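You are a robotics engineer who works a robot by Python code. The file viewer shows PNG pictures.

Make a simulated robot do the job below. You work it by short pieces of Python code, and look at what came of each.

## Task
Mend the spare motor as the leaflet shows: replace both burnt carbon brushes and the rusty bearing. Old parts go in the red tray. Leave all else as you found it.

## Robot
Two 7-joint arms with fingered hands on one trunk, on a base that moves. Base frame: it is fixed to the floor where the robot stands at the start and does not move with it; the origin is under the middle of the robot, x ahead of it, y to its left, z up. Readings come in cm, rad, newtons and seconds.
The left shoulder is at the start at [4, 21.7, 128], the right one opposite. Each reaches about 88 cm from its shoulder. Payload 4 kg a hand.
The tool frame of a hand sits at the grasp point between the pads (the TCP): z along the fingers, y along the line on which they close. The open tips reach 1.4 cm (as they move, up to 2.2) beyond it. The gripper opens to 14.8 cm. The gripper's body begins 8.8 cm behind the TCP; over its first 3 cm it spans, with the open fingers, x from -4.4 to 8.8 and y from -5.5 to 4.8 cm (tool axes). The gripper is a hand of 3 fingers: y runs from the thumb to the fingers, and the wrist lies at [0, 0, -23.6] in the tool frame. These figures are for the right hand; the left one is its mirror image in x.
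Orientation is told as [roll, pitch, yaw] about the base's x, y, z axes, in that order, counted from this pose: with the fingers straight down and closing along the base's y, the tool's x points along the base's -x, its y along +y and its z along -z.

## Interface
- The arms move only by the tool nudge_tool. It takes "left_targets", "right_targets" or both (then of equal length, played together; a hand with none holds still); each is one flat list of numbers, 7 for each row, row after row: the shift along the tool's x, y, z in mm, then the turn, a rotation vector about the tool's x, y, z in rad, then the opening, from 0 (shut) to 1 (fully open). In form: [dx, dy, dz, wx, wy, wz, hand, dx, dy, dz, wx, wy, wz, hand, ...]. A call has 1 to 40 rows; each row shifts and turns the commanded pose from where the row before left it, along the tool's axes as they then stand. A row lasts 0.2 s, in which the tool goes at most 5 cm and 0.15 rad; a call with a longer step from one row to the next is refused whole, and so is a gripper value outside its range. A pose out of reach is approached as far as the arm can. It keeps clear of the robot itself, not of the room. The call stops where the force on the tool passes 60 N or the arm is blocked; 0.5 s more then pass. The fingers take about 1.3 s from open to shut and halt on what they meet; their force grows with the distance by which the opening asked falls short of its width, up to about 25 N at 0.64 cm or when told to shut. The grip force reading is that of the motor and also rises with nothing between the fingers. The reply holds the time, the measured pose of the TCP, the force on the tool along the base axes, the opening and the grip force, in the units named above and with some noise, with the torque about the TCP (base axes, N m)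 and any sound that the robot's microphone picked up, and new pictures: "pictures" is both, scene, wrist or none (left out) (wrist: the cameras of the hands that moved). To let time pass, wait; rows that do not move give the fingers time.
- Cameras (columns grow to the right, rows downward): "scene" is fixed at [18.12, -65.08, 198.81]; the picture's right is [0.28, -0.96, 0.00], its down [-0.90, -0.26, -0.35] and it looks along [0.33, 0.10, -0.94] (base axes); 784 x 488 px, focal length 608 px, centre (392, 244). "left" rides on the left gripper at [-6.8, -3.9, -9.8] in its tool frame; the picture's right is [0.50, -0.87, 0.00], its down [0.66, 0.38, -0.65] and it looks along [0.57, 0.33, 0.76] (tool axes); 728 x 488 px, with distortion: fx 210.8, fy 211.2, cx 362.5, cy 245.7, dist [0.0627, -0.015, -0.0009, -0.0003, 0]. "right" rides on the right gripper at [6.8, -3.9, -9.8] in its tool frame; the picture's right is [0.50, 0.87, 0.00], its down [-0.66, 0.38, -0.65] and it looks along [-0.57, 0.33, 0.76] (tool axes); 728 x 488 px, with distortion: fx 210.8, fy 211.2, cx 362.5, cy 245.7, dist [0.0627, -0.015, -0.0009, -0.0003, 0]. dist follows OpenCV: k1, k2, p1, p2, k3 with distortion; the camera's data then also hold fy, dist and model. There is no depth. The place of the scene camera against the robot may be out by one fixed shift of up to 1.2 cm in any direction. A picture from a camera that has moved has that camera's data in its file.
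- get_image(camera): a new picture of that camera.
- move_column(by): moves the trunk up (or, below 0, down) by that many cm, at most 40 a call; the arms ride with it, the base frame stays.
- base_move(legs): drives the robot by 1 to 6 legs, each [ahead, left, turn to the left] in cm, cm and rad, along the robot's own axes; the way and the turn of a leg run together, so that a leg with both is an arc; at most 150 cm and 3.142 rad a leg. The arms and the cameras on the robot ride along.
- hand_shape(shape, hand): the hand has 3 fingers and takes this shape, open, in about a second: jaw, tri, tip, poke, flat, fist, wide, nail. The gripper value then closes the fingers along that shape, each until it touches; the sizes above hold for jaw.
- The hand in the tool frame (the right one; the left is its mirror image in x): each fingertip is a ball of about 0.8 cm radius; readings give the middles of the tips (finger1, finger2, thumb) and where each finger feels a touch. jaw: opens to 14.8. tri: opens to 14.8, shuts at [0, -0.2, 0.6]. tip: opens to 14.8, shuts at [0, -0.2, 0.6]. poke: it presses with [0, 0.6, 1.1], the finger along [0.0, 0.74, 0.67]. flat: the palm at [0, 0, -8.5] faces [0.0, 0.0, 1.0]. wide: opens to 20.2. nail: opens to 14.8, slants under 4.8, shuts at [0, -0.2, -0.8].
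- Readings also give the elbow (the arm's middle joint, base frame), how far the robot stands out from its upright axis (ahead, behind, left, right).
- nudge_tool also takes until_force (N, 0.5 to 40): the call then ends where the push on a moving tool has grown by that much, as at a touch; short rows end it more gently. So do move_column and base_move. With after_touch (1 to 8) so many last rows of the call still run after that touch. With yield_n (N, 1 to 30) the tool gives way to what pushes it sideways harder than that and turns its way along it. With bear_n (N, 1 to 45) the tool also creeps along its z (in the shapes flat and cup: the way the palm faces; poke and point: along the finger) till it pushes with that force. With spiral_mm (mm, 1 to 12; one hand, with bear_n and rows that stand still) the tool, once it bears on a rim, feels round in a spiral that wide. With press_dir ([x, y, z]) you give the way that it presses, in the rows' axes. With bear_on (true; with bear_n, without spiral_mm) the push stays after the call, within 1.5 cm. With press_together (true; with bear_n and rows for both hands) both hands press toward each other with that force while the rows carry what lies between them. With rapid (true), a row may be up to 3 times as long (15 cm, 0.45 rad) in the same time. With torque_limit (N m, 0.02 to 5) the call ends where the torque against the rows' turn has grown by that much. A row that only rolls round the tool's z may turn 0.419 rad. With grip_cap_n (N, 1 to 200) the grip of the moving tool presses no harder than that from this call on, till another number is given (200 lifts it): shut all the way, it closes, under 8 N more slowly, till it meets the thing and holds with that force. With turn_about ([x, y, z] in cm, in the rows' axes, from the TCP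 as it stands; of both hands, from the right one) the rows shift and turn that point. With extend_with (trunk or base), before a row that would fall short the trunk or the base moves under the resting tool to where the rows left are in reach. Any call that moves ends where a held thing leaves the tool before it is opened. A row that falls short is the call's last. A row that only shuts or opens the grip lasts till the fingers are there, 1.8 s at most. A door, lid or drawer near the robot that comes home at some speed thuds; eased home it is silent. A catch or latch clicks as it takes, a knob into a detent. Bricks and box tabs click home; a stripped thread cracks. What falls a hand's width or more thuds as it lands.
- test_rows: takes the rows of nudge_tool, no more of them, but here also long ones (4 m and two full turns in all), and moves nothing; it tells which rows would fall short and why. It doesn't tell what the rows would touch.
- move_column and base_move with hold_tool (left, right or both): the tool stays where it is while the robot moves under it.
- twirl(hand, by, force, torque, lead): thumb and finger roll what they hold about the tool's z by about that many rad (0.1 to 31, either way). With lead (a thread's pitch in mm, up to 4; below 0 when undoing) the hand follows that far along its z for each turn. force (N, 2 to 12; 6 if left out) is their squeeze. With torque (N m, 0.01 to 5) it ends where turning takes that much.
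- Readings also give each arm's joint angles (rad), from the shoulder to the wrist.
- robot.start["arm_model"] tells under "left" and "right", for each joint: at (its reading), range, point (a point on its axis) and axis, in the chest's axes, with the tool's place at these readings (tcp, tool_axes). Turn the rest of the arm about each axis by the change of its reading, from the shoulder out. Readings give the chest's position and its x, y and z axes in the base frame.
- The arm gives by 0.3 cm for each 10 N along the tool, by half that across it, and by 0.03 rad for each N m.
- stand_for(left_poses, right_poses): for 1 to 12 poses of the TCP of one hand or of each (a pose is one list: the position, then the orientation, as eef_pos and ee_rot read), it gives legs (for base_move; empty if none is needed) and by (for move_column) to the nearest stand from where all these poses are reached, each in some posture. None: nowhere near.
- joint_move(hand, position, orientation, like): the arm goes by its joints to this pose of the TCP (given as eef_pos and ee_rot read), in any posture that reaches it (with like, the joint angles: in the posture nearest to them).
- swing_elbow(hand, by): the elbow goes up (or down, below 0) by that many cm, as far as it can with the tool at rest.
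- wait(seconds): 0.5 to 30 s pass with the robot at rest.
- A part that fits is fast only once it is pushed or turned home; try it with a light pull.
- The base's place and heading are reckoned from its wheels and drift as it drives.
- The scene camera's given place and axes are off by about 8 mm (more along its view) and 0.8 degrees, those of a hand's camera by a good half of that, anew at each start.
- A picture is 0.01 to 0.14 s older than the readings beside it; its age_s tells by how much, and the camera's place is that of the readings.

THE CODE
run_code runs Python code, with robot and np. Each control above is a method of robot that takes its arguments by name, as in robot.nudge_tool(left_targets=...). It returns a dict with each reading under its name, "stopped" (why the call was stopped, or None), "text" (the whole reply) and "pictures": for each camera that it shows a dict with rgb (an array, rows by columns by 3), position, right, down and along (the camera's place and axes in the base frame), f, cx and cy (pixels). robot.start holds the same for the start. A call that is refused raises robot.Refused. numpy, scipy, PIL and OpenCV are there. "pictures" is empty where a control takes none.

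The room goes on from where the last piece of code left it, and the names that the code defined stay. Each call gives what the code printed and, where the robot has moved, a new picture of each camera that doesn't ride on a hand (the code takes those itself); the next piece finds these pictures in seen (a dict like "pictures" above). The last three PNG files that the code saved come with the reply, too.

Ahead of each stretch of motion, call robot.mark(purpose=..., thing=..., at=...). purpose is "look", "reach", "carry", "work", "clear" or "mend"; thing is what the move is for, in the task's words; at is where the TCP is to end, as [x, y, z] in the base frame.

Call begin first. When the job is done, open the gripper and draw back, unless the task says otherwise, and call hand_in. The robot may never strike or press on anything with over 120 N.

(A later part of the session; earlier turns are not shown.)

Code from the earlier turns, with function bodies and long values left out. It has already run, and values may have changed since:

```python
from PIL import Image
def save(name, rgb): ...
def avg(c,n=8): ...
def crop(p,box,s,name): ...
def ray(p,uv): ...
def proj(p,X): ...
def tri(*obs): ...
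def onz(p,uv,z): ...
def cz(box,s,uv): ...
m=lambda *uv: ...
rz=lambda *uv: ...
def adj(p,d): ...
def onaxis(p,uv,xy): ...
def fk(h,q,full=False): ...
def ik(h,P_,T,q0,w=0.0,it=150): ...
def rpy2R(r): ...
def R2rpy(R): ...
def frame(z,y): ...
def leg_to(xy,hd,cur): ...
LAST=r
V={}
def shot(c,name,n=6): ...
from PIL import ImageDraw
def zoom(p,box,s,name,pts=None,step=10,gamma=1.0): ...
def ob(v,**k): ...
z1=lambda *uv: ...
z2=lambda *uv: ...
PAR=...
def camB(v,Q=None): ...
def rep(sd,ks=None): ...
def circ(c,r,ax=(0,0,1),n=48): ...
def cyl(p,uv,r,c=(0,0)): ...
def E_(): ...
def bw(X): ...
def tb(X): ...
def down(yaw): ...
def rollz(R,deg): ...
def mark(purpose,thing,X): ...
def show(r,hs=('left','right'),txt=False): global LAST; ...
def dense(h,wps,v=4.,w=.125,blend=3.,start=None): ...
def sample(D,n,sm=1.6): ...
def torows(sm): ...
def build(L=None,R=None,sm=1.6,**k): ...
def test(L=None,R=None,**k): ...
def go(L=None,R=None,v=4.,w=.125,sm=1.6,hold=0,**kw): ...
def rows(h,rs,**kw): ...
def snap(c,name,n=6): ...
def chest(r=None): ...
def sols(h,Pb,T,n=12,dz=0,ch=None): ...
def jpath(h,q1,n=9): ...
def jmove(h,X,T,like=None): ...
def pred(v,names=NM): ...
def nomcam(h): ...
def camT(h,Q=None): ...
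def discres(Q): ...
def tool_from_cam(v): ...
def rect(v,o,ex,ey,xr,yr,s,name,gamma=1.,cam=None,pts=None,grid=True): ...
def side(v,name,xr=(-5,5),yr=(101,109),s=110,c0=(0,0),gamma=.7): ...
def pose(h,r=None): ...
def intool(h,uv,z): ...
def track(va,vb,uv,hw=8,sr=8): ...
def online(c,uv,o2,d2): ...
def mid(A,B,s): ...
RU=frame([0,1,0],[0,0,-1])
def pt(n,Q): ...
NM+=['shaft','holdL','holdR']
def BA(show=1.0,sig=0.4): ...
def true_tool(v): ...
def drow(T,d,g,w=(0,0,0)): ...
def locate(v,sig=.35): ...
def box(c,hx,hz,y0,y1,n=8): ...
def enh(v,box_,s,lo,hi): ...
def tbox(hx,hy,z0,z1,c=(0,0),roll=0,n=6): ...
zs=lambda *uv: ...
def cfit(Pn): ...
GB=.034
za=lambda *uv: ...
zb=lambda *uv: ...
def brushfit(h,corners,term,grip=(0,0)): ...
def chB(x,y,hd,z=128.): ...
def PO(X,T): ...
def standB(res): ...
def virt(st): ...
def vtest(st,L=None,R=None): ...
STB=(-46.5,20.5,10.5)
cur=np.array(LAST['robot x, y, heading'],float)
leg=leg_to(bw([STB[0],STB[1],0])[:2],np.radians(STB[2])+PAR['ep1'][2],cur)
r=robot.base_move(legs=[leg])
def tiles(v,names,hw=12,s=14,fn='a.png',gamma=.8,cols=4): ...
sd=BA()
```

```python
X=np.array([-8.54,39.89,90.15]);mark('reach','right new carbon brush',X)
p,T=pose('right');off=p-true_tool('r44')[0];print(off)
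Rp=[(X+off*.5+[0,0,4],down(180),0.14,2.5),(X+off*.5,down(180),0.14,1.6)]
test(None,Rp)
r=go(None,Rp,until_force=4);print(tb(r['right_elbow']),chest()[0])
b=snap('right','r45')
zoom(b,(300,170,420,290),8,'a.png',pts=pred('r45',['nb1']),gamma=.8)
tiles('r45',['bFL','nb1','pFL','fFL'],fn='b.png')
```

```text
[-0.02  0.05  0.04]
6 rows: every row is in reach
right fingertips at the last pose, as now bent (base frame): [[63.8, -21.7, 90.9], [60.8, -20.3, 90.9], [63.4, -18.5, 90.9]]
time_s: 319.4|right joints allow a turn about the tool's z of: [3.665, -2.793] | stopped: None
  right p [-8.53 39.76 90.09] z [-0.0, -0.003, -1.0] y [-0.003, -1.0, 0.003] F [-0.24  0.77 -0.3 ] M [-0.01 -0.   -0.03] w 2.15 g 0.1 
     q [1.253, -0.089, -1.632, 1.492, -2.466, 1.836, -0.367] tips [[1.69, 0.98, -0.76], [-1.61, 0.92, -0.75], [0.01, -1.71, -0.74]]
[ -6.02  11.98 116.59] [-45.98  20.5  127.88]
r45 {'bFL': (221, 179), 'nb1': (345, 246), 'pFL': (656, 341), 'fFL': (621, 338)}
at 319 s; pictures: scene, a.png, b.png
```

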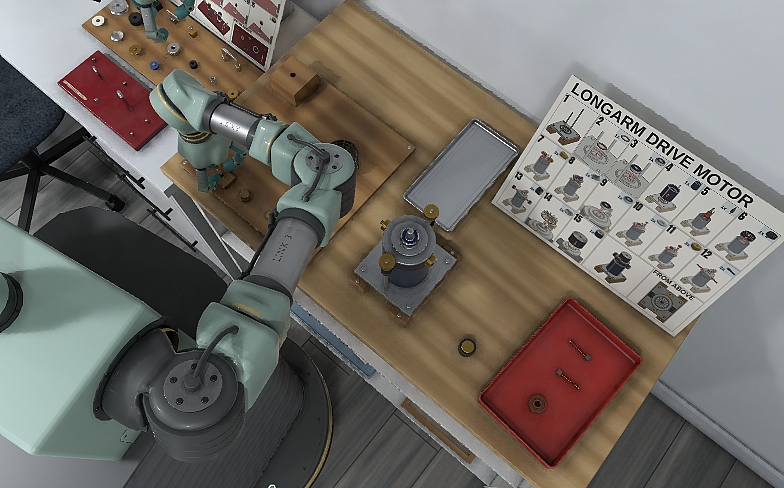

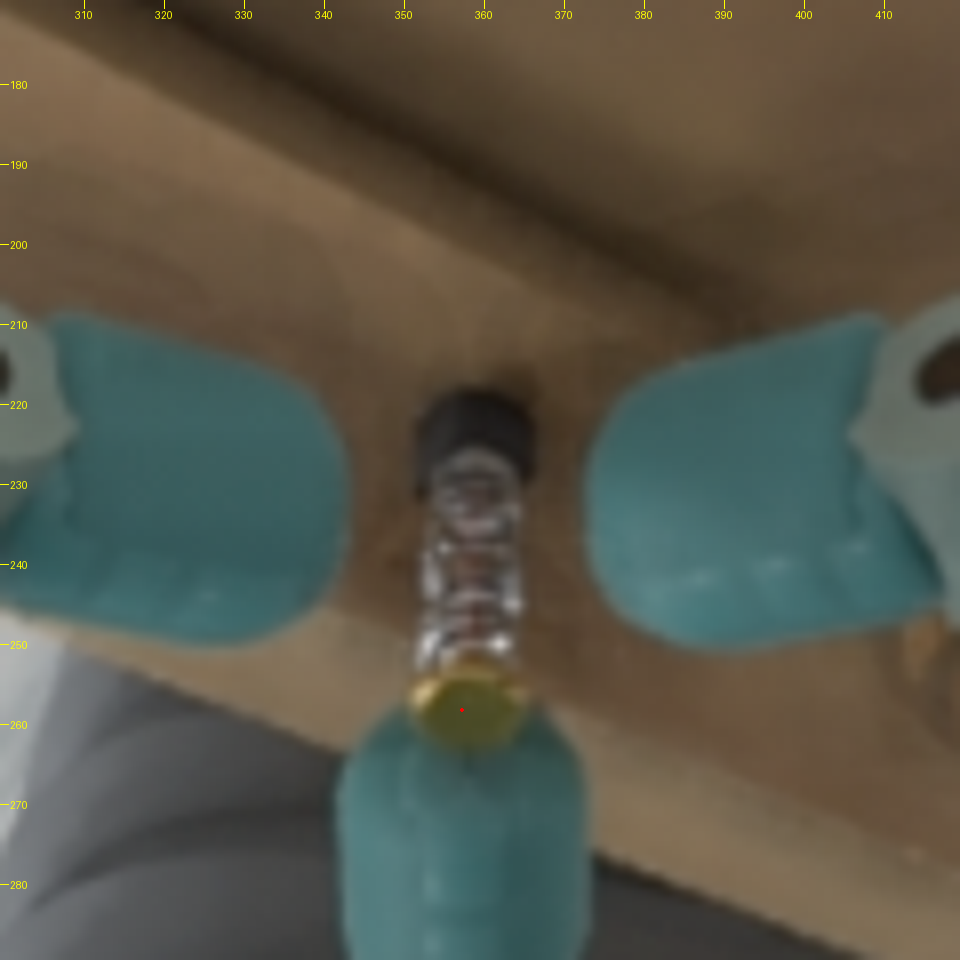

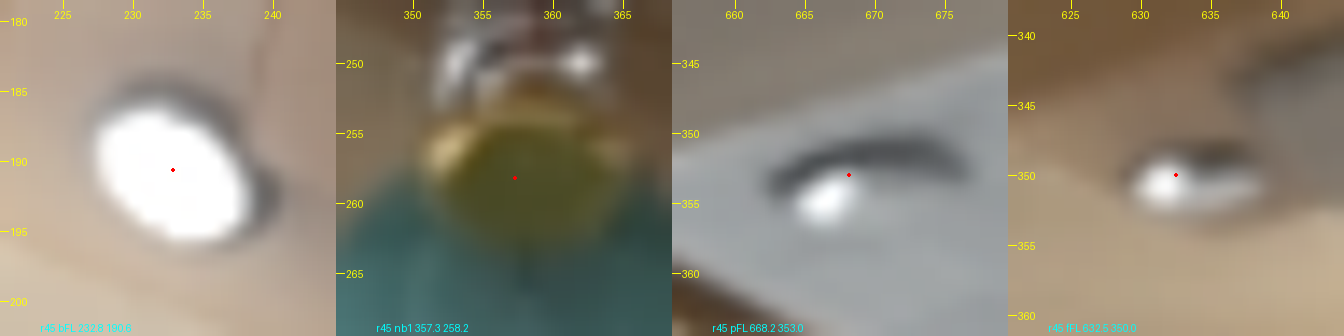

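```python
print(onz(camT('right'),(358.2,258.9),-1.67))
mark('carry','right new carbon brush',[0,-5.35,101.57])
r=rows('right',[[0,0,0,0,0,0,GB]],grip_cap_n=12);print(r['right_touch'] if 'right_touch' in r else None)
if 0.55<r['right_gripper_width']<0.9 and r['right_grasp_force']>3:
    r=rows('right',[[0,0,-8,0,0,0,GB]]*2+[[0,0,-14,0,0,0,GB]]);print(r.get('right_touch'))
b=snap('right','r46')
zoom(b,(300,170,420,290),8,'a.png',gamma=.7)
```

```text
[-0.02  0.11 -1.67]
time_s: 321.1|left_mean force: [0.13, -0.02, -0.01]|right_mean force: [0.08, -0.23, 0.02]|right_touch: [[0.25, 0.3, -0.91], [-0.29, 0.37, -0.92], [0.03, -0.32, -0.91]]|right joints allow a turn about the tool's z of: [3.665, -2.793] | stopped: None
  right p [-8.52 39.76 90.1 ] z [-0.0, -0.003, -1.0] y [-0.003, -1.0, 0.003] F [0.61 0.6  0.9 ] M [ 0.01  0.02 -0.02] w 0.58 g 2.5 
     q [1.253, -0.089, -1.632, 1.492, -2.466, 1.836, -0.367] tips [[0.9, 0.47, -0.96], [-0.87, 0.55, -0.9], [-0.07, -1.01, -0.91]]
[[0.25, 0.3, -0.91], [-0.29, 0.37, -0.92], [0.03, -0.32, -0.91]]
at 321 s; pictures: scene, a.png
```

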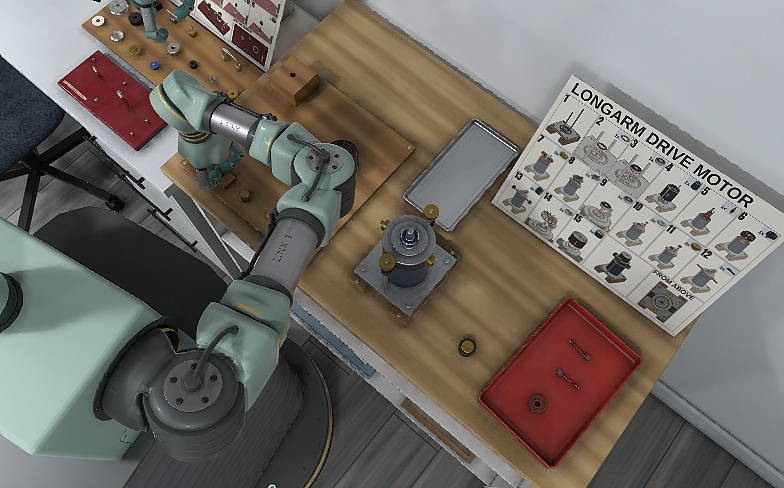

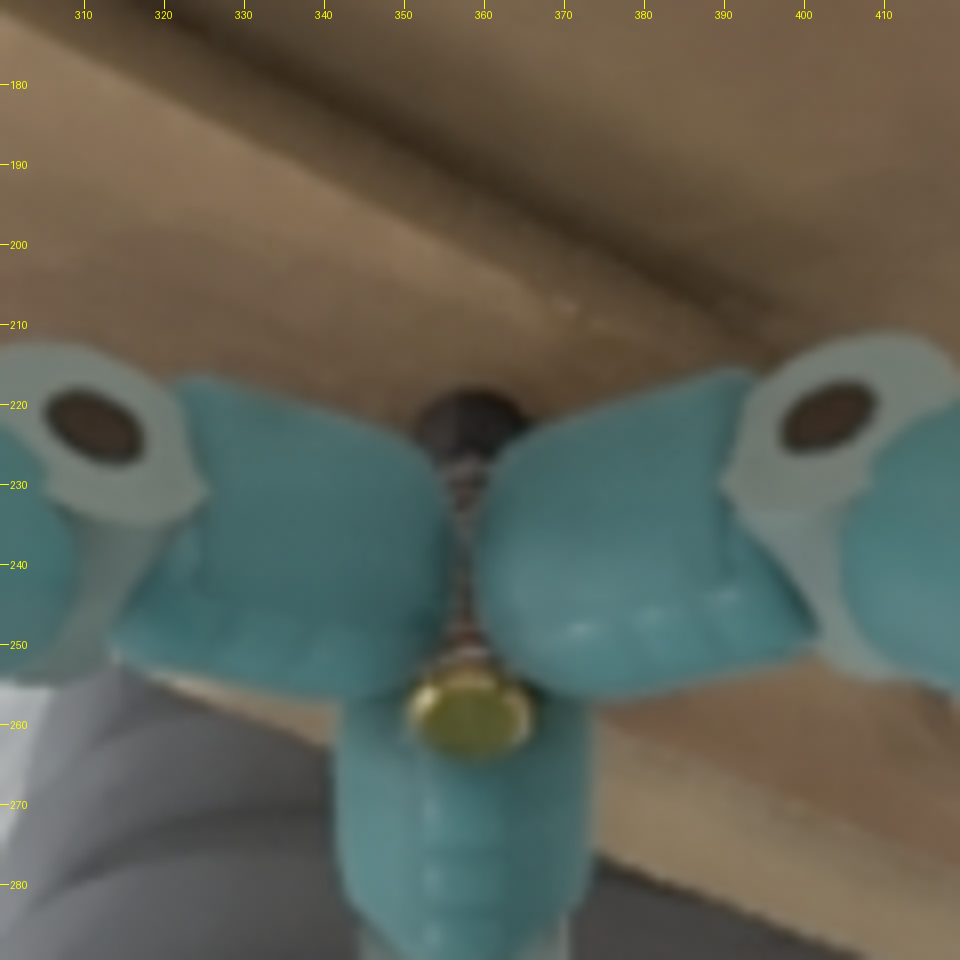

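```python
GBR=0.027
r=rows('right',[[0,0,0,0,0,0,GBR]],grip_cap_n=12)
if 0.45<r['right_gripper_width']<0.9 and r['right_grasp_force']>2.4:
    r=rows('right',[[0,0,-8,0,0,0,GBR]]*2+[[0,0,-14,0,0,0,GBR]])
b=snap('right','r46')
zoom(b,(300,170,420,290),8,'a.png',gamma=.7)
```

```text
time_s: 321.9|left_mean force: [0.21, -0.17, -0.19]|right_mean force: [-0.15, -0.13, -0.32]|right_touch: [[0.34, 0.33, -0.93], [-0.21, 0.28, -0.92], [0.02, -0.25, -0.93]]|right joints allow a turn about the tool's z of: [3.665, -2.793] | stopped: None
  right p [-8.53 39.75 90.1 ] z [-0.0, -0.003, -1.0] y [-0.003, -1.0, 0.003] F [0.36 0.16 0.6 ] M [ 0.02 -0.    0.01] w 0.57 g 8.0 
     q [1.253, -0.089, -1.632, 1.492, -2.466, 1.836, -0.367] tips [[0.9, 0.47, -0.96], [-0.76, 0.49, -1.0], [-0.02, -0.88, -0.97]]
time_s: 323.1|right_touch: [[0.3, 0.35, -0.91], [-0.25, 0.36, -0.9], [0.02, -0.4, -0.88]]|right joints allow a turn about the tool's z of: [3.665, -2.793] | stopped: None
  right p [-8.68 39.76 93.03] z [-0.0, -0.001, -1.0] y [-0.003, -1.0, 0.001] F [ 0.66 -0.25 -0.5 ] M [-0.02  0.    0.01] w 0.65 g 9.6 
     q [1.3, -0.084, -1.595, 1.541, -2.454, 1.899, -0.368] tips [[0.97, 0.53, -1.02], [-0.76, 0.49, -1.0], [0.04, -0.89, -1.1]]
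at 323 s; pictures: scene, a.png
```

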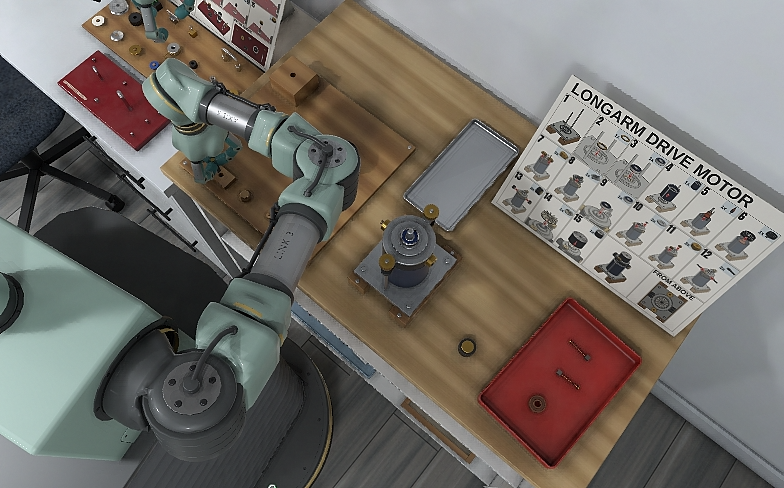

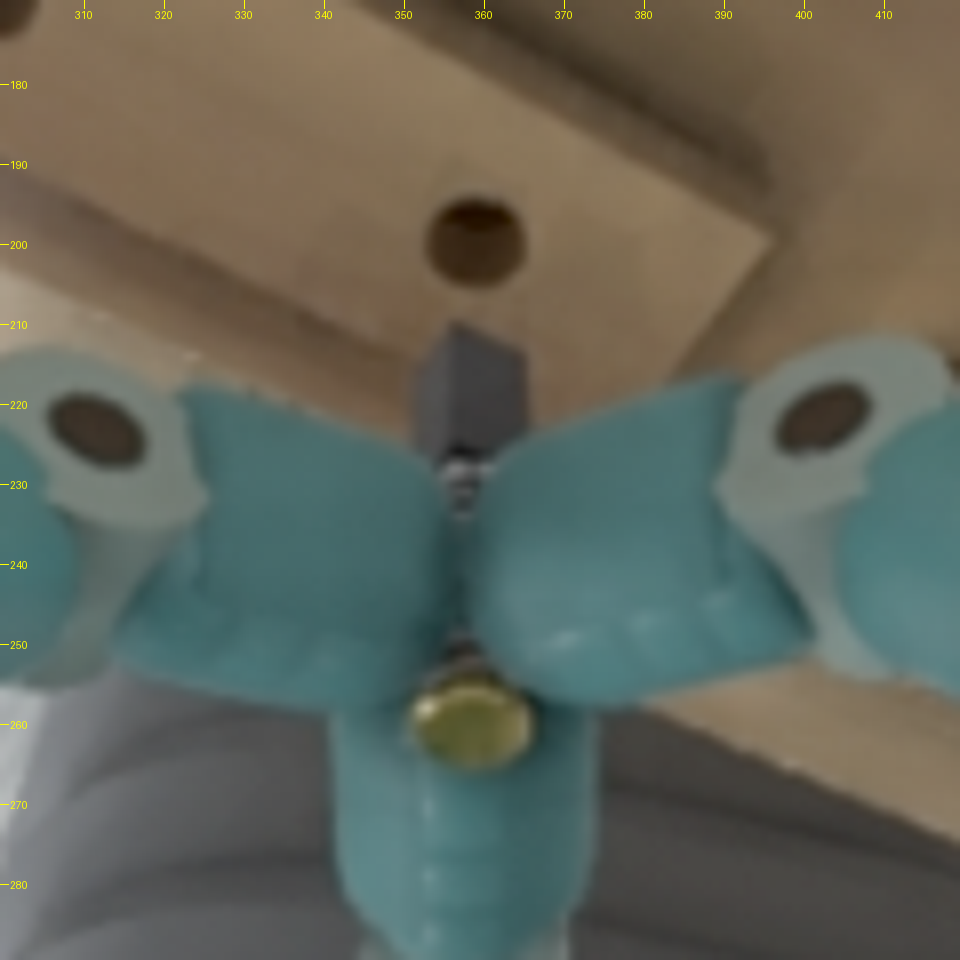

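```python
Rp=[([-8.5,36,99],down(180),GBR),([-8,16,112.5],down(180),GBR),([-5,-3,113],mid(down(180),RU,.3),GBR),([-1,-12,108],mid(down(180),RU,.75),GBR),([0,-12,102.3],RU,GBR),([0,-9.1,101.57],RU,GBR,1.5)]
Lp=[([3,60,106],down(190),0.28),([3,57,105],down(190),0.28,.6),([2.98,40.06,96],down(190),0.28,1.2)]
test(Lp,Rp)
def simq(h,wps,n=None,**k):
    D=dense(h,wps,**k);n=n or int(np.ceil(D[3][-1]+1.6));c,Rc=chest();q=np.array(LAST[h+'_joint angles']);out=[]
    for p,T,g in sample(D,n):
        q,e=ik(h,Rc.T@(p-c),Rc.T@T,q,w=0.01,it=65);out.append((p,T,q,Rc@fk(h,q,True)[2][3]+c,e))
    return out
a_,n=build(Lp,Rp)
for (p,T,q,el,e),(pl,Tl,_) in list(zip(simq('right',Rp,n),sample(dense('left',Lp),n)))[::2]:print(p.round(1),(p+T[:,2]*2.9).round(1),q,el.round(0),round(e,3),pl.round(0))
```

```text
26 rows: every row is in reach
left fingertips at the last pose, as now bent (base frame): [[70.8, -25.5, 96.7], [75.6, -26.7, 96.8], [74.2, -22.1, 96.7]]
right fingertips at the last pose, as now bent (base frame): [[51.2, -69.6, 101.1], [49.6, -68.9, 101.2], [50.4, -69.3, 102.5]]
[-8.7 39.8 93.1] [-8.7 39.8 90.2] [ 1.34 -0.08 -1.66  1.53 -2.36  1.81 -0.32] [ -5.  12. 119.] 0.0 [  3.  60. 106.]
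[-8.6 37.3 96.9] [-8.6 37.3 94. ] [ 1.48 -0.02 -1.7   1.66 -2.21  1.74 -0.24] [ -3.  10. 124.] 0.0 [  3.  60. 106.]
[ -8.4  31.7 101.9] [-8.4 31.7 99. ] [ 1.62  0.13 -1.71  1.87 -2.08  1.72 -0.19] [ -2.   5. 129.] 0.0 [  3.  59. 106.]
[ -8.2  25.3 106.2] [ -8.2  25.3 103.3] [ 1.74  0.31 -1.7   2.04 -1.98  1.71 -0.2 ] [ -2.  -2. 134.] 0.0 [  3.  58. 105.]
[ -8.1  19.  110.5] [ -8.1  19.  107.6] [ 1.86  0.49 -1.69  2.17 -1.89  1.73 -0.28] [ -4.  -9. 137.] 0.0 [  3.  56. 105.]
[ -7.4  12.  112.6] [ -7.4  12.3 109.7] [ 1.9   0.78 -1.67  2.27 -1.84  1.7  -0.44] [ -8. -18. 137.] 0.0 [  3.  54. 104.]
[ -6.2   4.4 112.8] [ -6.2   5.2 110. ] [ 1.85  1.15 -1.62  2.28 -1.77  1.63 -0.74] [-16. -28. 133.] 0.0 [  3.  52. 103.]
[ -4.9  -2.6 112.8] [ -4.9  -1.3 110.2] [ 1.76  1.42 -1.57  2.15 -1.62  1.58 -1.14] [-24. -34. 130.] 0.0 [  3.  51. 102.]
[ -3.6  -6.1 111.3] [ -3.6  -4.2 109.1] [ 1.6   1.55 -1.56  1.98 -1.35  1.43 -1.48] [-28. -35. 128.] 0.0 [  3.  49. 101.]
[ -2.3  -9.2 109.6] [ -2.3  -6.8 107.9] [ 1.44  1.57 -1.59  1.75 -1.03  1.4  -1.89] [-29. -35. 128.] 0.0 [  3.  47. 100.]
[ -1.  -11.8 107.6] [ -1.   -9.1 106.5] [ 1.25  1.51 -1.62  1.49 -0.74  1.55 -2.33] [-27. -35. 126.] 0.0 [ 3. 45. 99.]
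[ -0.3 -12.  104.3] [ -0.3  -9.1 103.9] [ 0.99  1.37 -1.58  1.25 -0.56  1.78 -2.7 ] [-24. -33. 122.] 0.0 [ 3. 43. 98.]
[  0.  -10.8 102. ] [  0.   -7.9 102. ] [ 0.77  1.26 -1.39  1.13 -0.56  1.9  -2.82] [-22. -31. 118.] 0.0 [ 3. 41. 97.]
[  0.   -9.1 101.6] [  0.   -6.2 101.6] [ 0.65  1.25 -1.23  1.18 -0.58  1.82 -2.74] [-23. -31. 117.] 0.0 [ 3. 40. 96.]
at 323 s; pictures: scene
```

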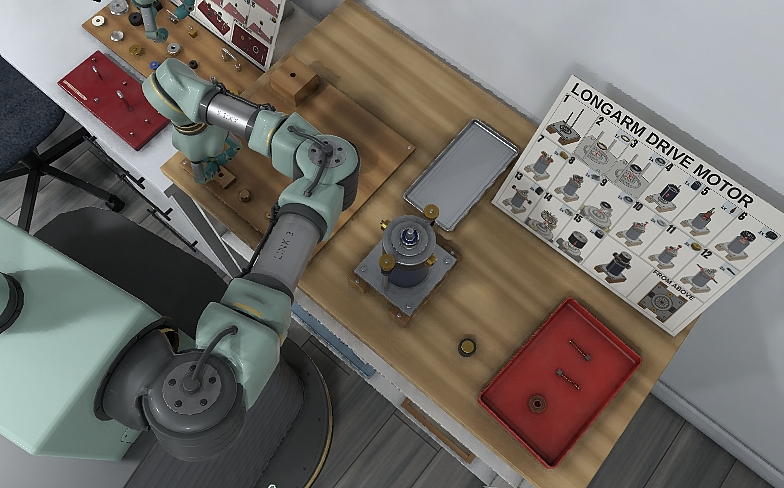

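```python
Rp[-1]=([0,-9.2,101.57],RU,GBR,1.5)
r=go(Lp,Rp);print(tb(r['right_elbow']),chest()[0])
b=snap('right','r47');a=snap('left','l47')
zoom(b,(0,0,728,488),2,'a.png',pts=pred('r47',NM),step=50)
zoom(b,(310,160,410,270),9,'b.png',pts=pred('r47',['holdR']),gamma=.7)
zoom(a,(0,0,728,488),2,'c.png',pts=pred('l47',NM),step=50)
```

```text
time_s: 329.6|right_touch: [[0.28, 0.25, -0.85], [-0.24, 0.26, -0.92], [0.0, -0.21, -0.93]]|left joints allow a turn about the tool's z of: [5.236, -1.222]|right joints allow a turn about the tool's z of: [6.109, -0.349] | stopped: None
  left p [ 3.31 39.95 96.  ] z [-0.0, -0.003, -1.0] y [0.173, -0.985, 0.003] F [-0.5   0.87 -0.2 ] M [0.01 0.01 0.03] w 3.95 g 0.1 
     q [1.639, 0.405, -1.95, 1.585, -1.925, 1.438, 2.307] tips [[-2.49, 1.43, -0.75], [2.52, 1.36, -0.76], [0.04, -2.82, -0.78]]
  right p [  0.23  -9.35 101.69] z [-0.006, 1.0, -0.006] y [-0.005, -0.006, -1.0] F [ 0.13 -0.05  0.8 ] M [ 0.02  0.04 -0.03] w 0.53 g 6.6 
     q [0.712, 1.264, -1.299, 1.204, -0.55, 1.801, -2.737] tips [[0.93, 0.51, -0.94], [-0.8, 0.47, -0.85], [-0.07, -0.86, -0.9]]
[-23.05 -31.93 118.17] [-45.85  20.15 127.92]
at 330 s; pictures: scene, a.png, b.png, c.png
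```

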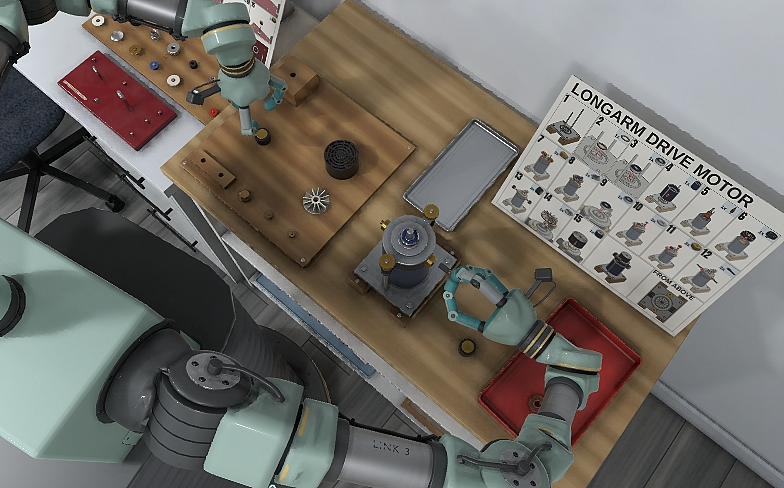

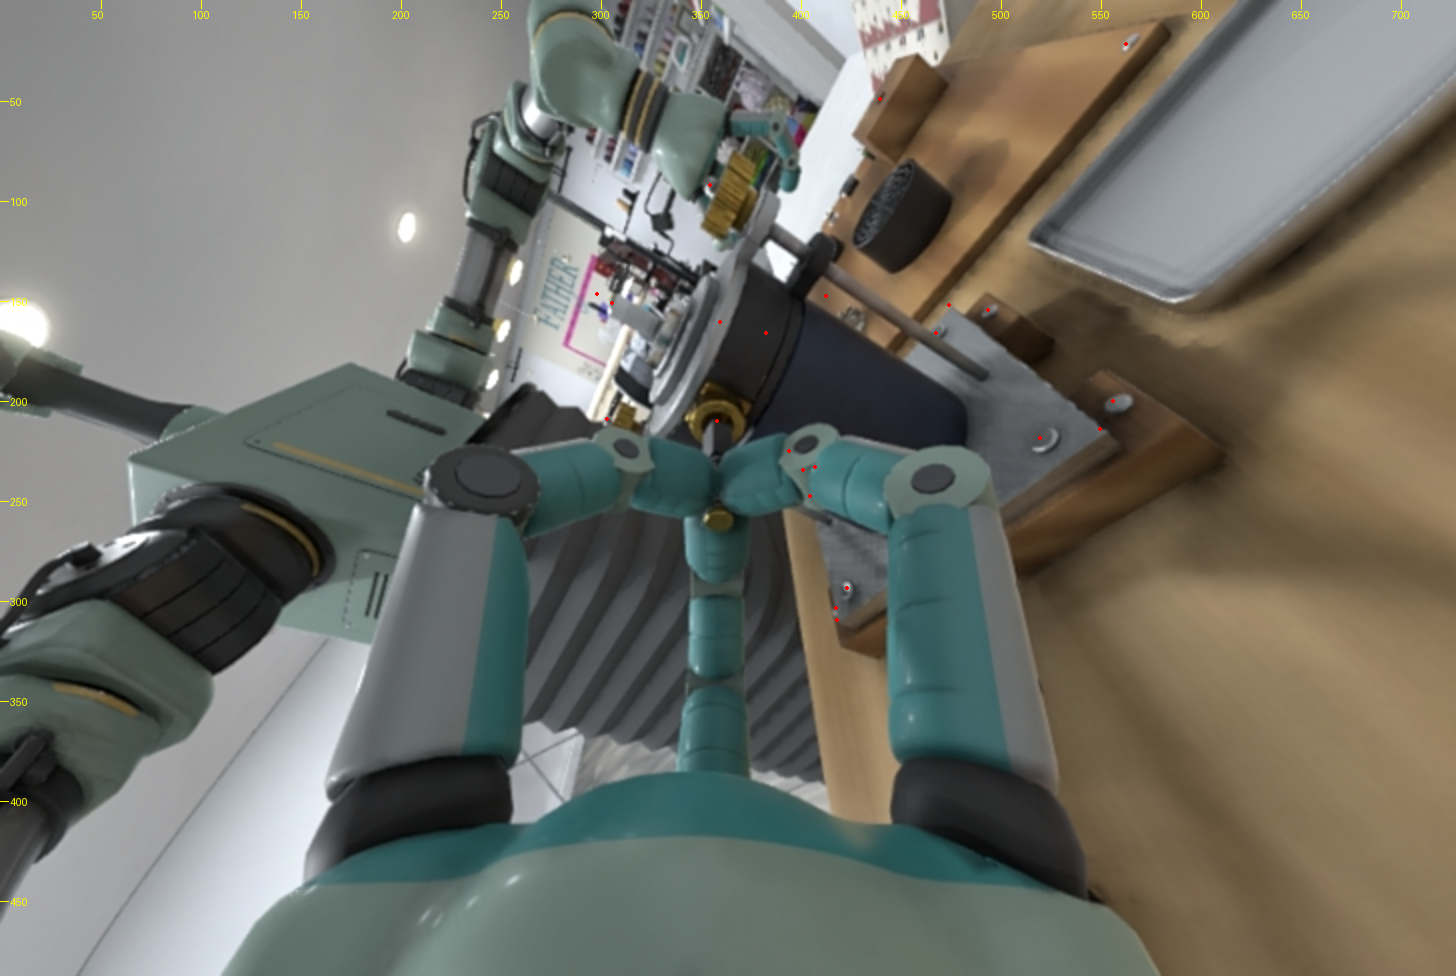

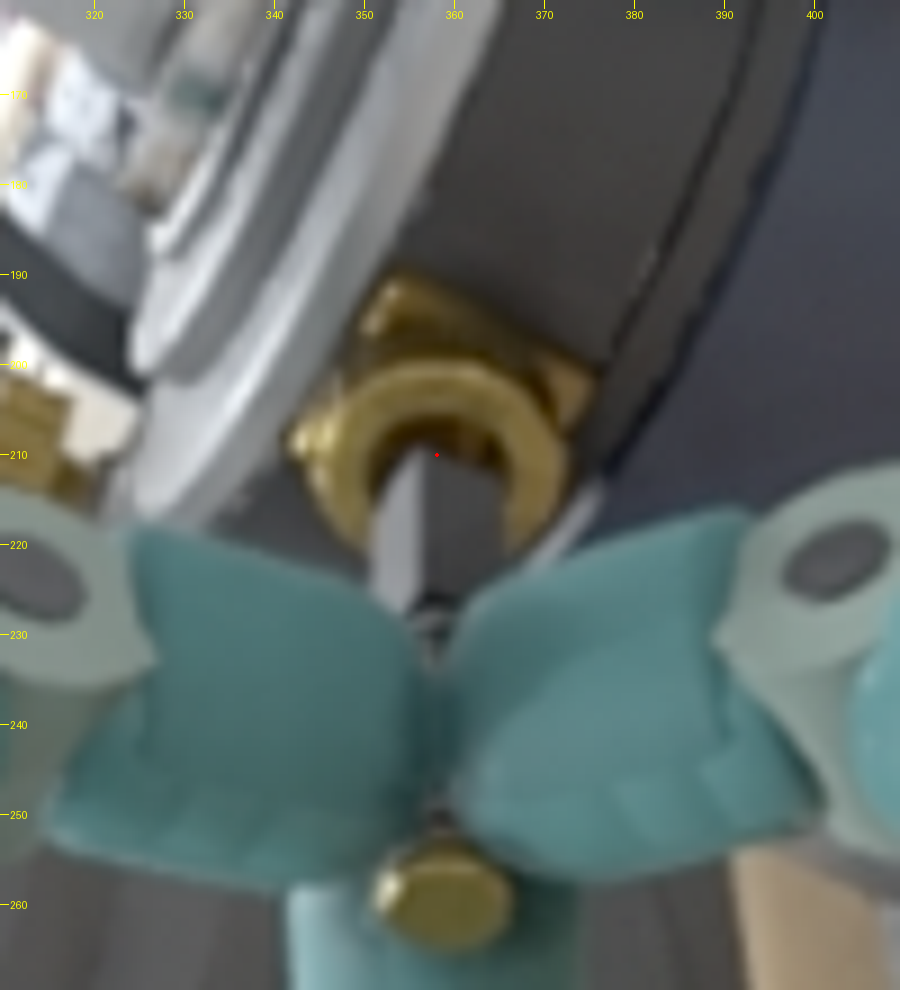

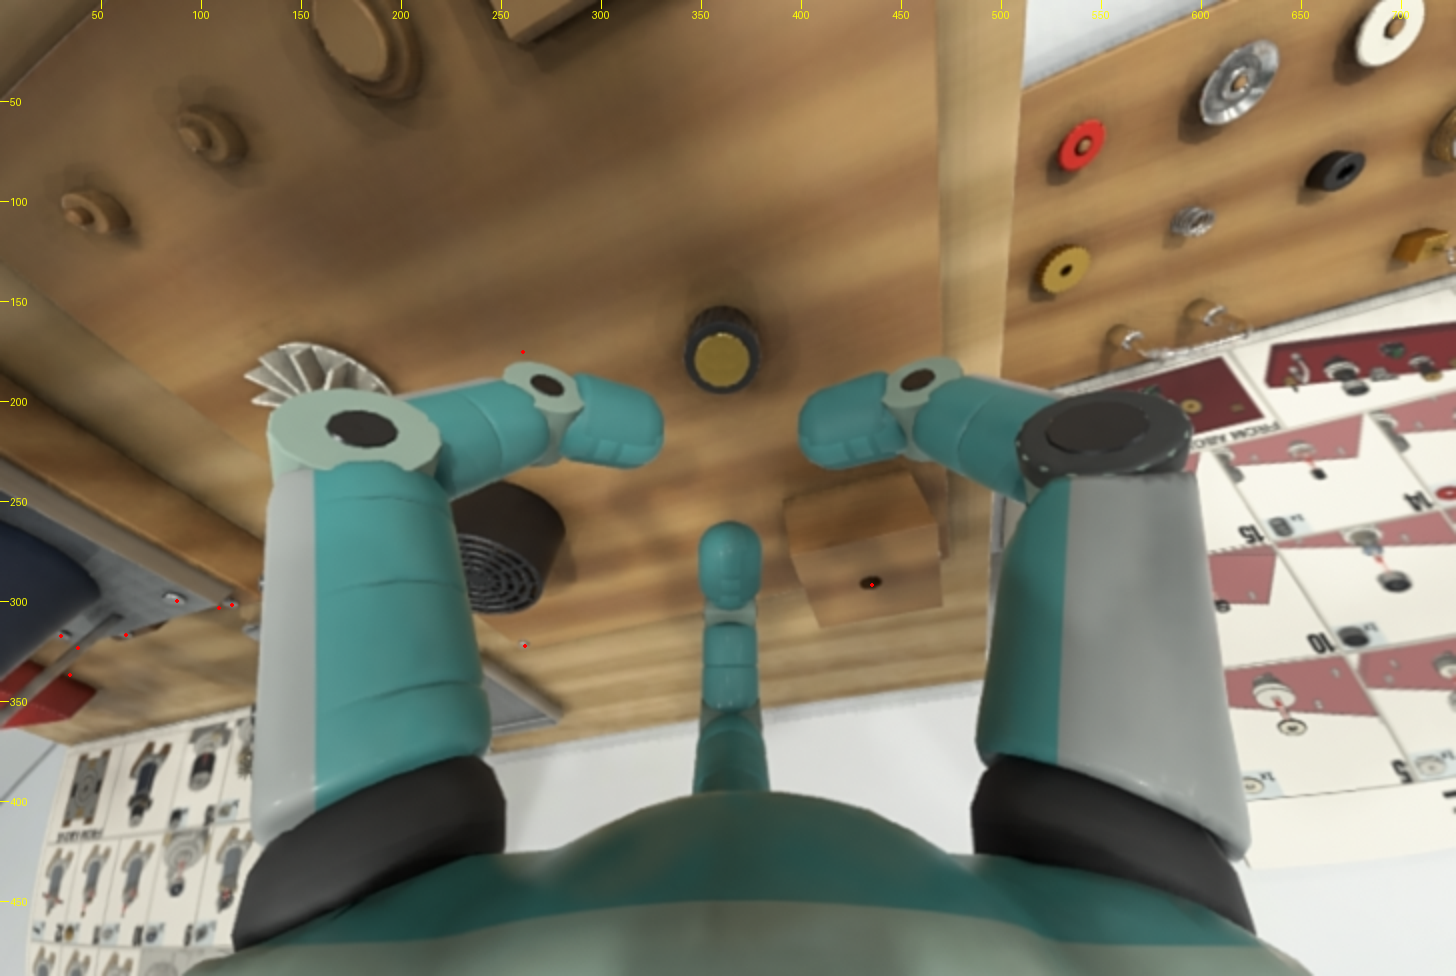

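```python
tiles('r47',['pBR','fBR','pFR','pBL','fBL','bBR','rodB','shaft'],fn='a.png')
tiles('l47',['pBL','fBL','hole','bBR','pBR','fBR'],fn='c.png')
zoom(V['r47'],(338,192,380,234),24,'b.png',pts=pred('r47',['holdR']),gamma=.6,step=5)
```

```text
r47 {'pBR': (508, 206), 'fBR': (544, 188), 'pFR': (411, 281), 'pBL': (456, 154), 'fBL': (481, 143), 'bBR': (550, 9), 'rodB': (342, 80), 'shaft': (294, 139)}
l47 {'pBL': (76, 288), 'fBL': (103, 290), 'hole': (423, 280), 'bBR': (250, 310), 'pBR': (18, 305), 'fBR': (51, 305)}
at 330 s; pictures: a.png, c.png, b.png
```

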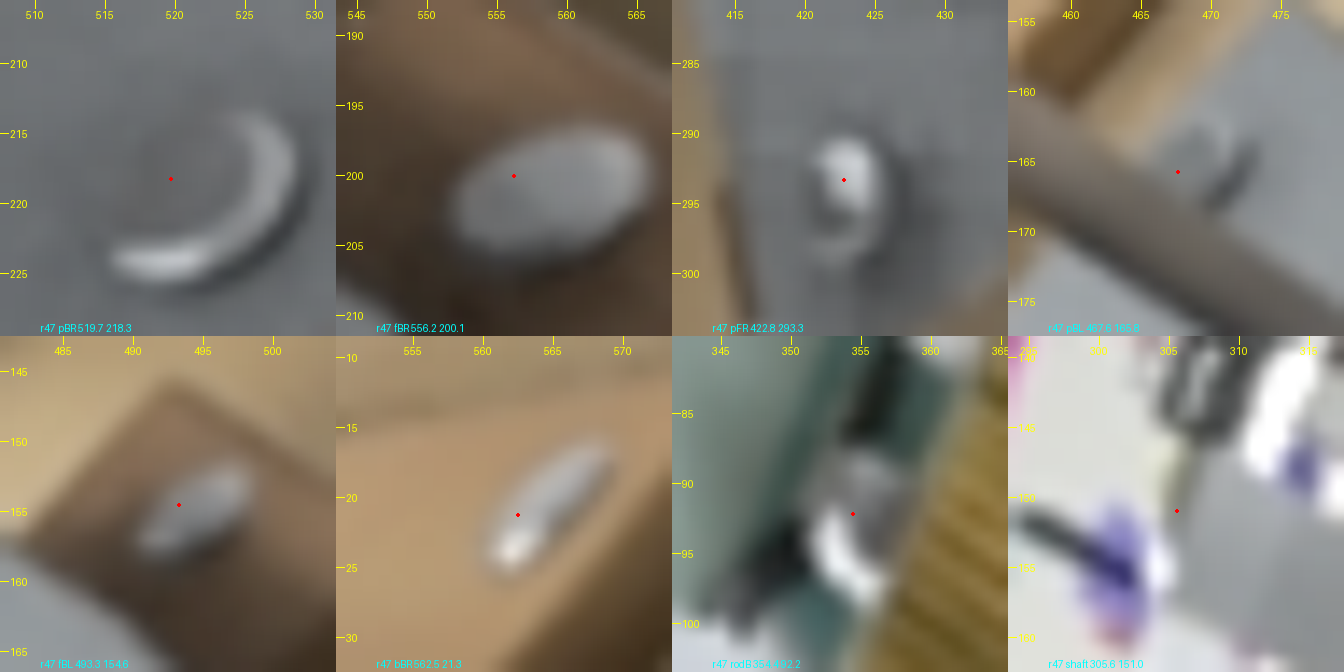

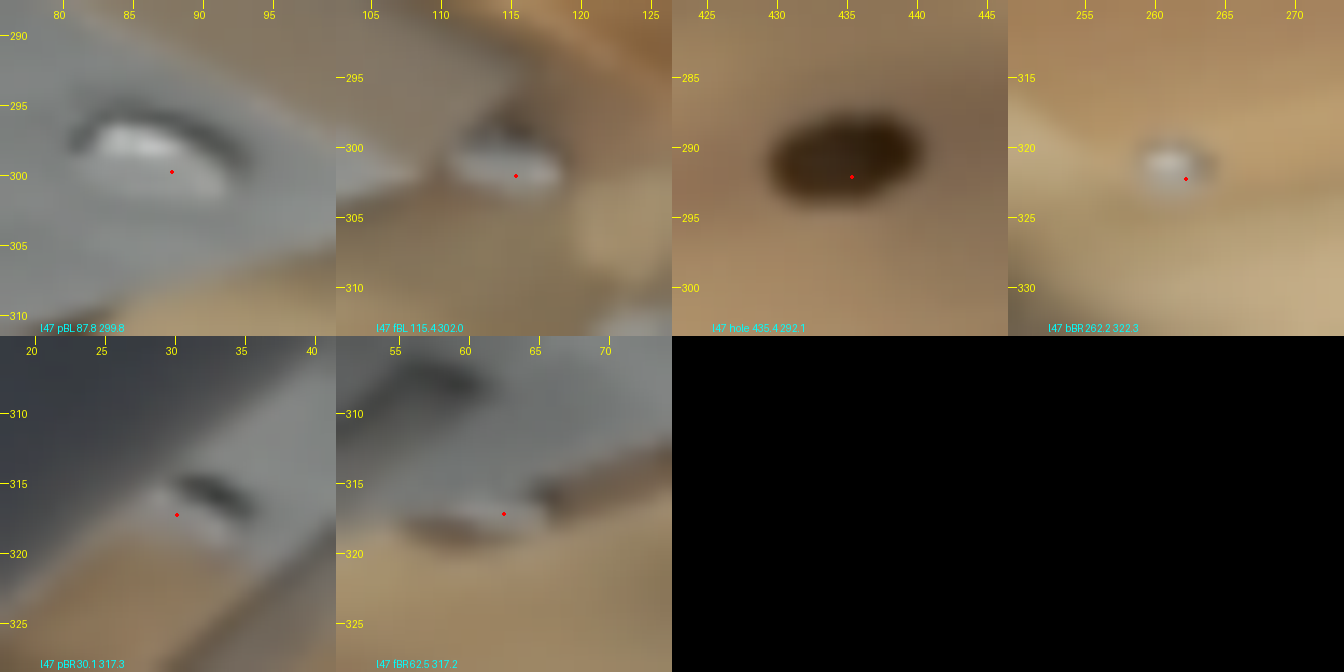

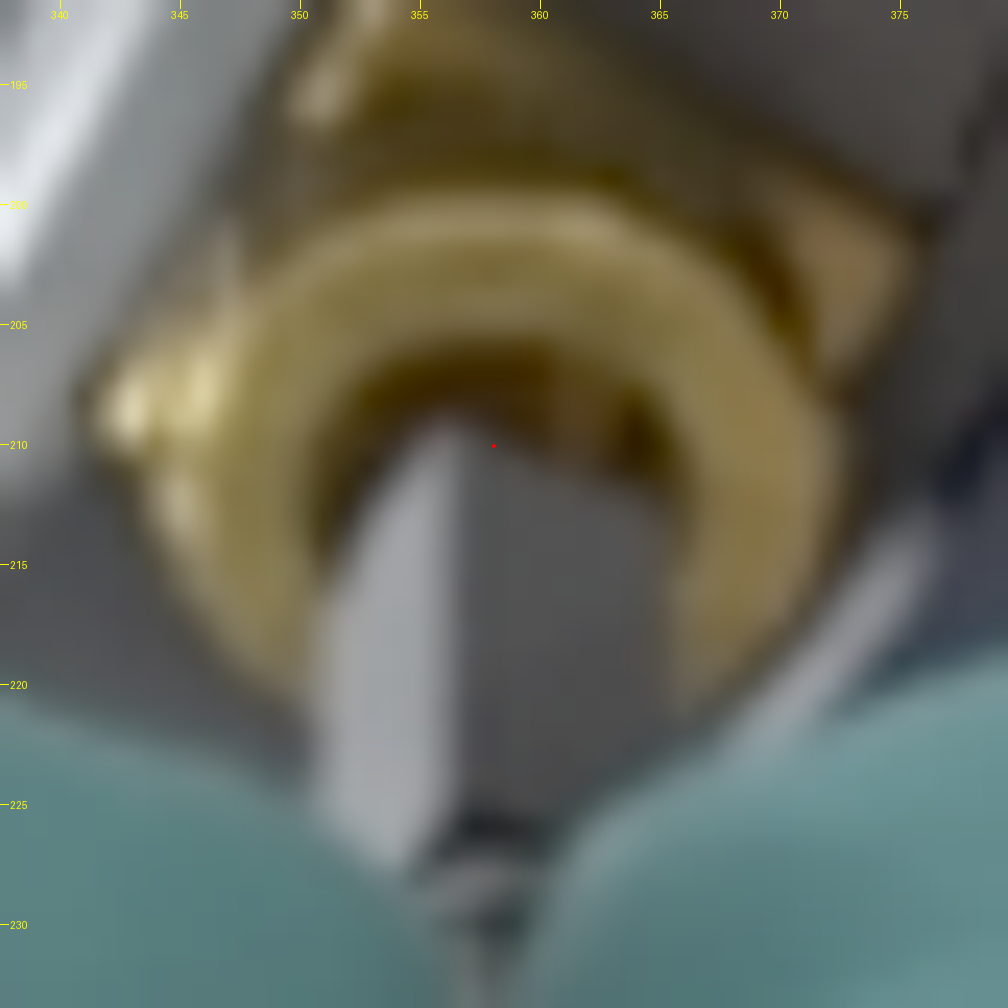

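```python
ob('r47',holdR=(358.2,212.2),pBR=(520.6,218.4),fBR=(558.7,200.8),pFR=(422.6,294.3),fBL=(494.4,154.9),bBR=(564.6,20.4))
ob('l47',pBL=(86.6,299.5),fBL=(114.6,301.6),hole=(434.8,290.9),bBR=(261.2,321.8))
ob('r45',bFL=(232.8,190.8),nb1=(358.2,258.9),fFL=(633.8,350.9))
sd=BA();rep(sd,['ep2','right','left','hold','cap'])
for v in('r47','l47'):print(v,PAR['n_'+v][:3],np.degrees(PAR['n_'+v][3:]),true_tool(v)[0],tool_from_cam(v)[0])
pt_,Tt=true_tool('r47');print(Tt)
Rb,o,tip=brushfit('right',[((1,-1),(356.4,208.9)),((1,1),(365.6,212.3)),((-1,-1),(351.0,216.3))],(358.8,259.8),grip=(0.0,0.04))
print('bench term',pt_+Tt@o,'tip',pt_+Tt@tip,'axes',(Tt@Rb).round(3))
```

```text
cost 127.2 n 229
  res l10 cBR [-0.91 -0.9 ]
  res l21 cFL [-1.08  1.34]
ep2 [ 54.17 -59.93] -24.18 +- [0.06 0.07] 0.09
right [ 0.31 -0.07 -0.56] [-0.13  0.1  -0.23] +- [0.03 0.03 0.04] [0.06 0.06 0.06]
left [-0.12  0.49  0.45] [ 0.21 -0.14 -0.07] +- [0.03 0.03 0.04] [0.07 0.06 0.06]
hold [5.29] +- [0.05]
cap [  6.42 101.58] +- [0.05 0.03]
r47 [ 0.02  0.06 -0.01] [0.06 0.05 0.06] [  0.39  -9.16 101.79] [  0.42  -9.22 101.79]
l47 [ 0.03 -0.02  0.04] [-0.01 -0.08 -0.02] [ 3.12 40.22 95.96] [ 3.07 40.23 95.91]
[[ 1.   -0.01 -0.  ]
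 [ 0.   -0.    1.  ]
 [-0.01 -1.   -0.  ]]
term [ 0.03  0.11 -1.8 ] tip [-0.02  0.04  2.8 ] rot deg [ 0.81 -0.67 -1.45] res [-1.  -2.   0.8  1.1 -0.3  0.8 -0.9 -0.   0.8  1.8  0.1 -0.1 -0.3]
bench term [  0.43 -10.96 101.69] tip [  0.36  -6.37 101.74] axes [[ 1.    0.02 -0.01]
 [ 0.01  0.01  1.  ]
 [ 0.02 -1.    0.01]]
at 330 s; pictures: none, as the robot has not moved
```

```python
p,T=pose('right')
d=np.array([-0.38,0.65,-0.14]);w=Tt.T@np.array([-0.005,0.012,-0.012])
r=rows('right',[drow(T,d/2,GBR,w/2)]*2)
b=snap('right','r48')
tiles('r48',['pBR','fBR','pFR','fBL','bBR'],fn='a.png')
zoom(V['r48'],(338,192,380,234),24,'b.png',pts=pred('r48',['holdR']),gamma=.6,step=5)
zoom(V['r48'],(338,240,380,282),20,'c.png',gamma=.8,step=5)
```

```text
time_s: 330.6|right_touch: [[0.3, 0.27, -0.89], [-0.35, 0.28, -0.93], [0.01, -0.29, -0.88]]|right joints allow a turn about the tool's z of: [6.109, -0.349] | stopped: None
  right p [  0.12  -8.74 101.56] z [0.005, 1.0, -0.002] y [-0.019, -0.002, -1.0] F [ 0.52 -0.42 -0.9 ] M [ 0.04 -0.01  0.02] w 0.59 g 7.3 
     q [0.696, 1.272, -1.299, 1.244, -0.513, 1.751, -2.717] tips [[0.93, 0.51, -0.94], [-0.8, 0.47, -0.85], [-0.01, -0.87, -1.02]]
r48 {'pBR': (518, 204), 'fBR': (557, 184), 'pFR': (415, 284), 'fBL': (487, 139), 'bBR': (556, 0)}
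at 331 s; pictures: scene, a.png, b.png, c.png
```

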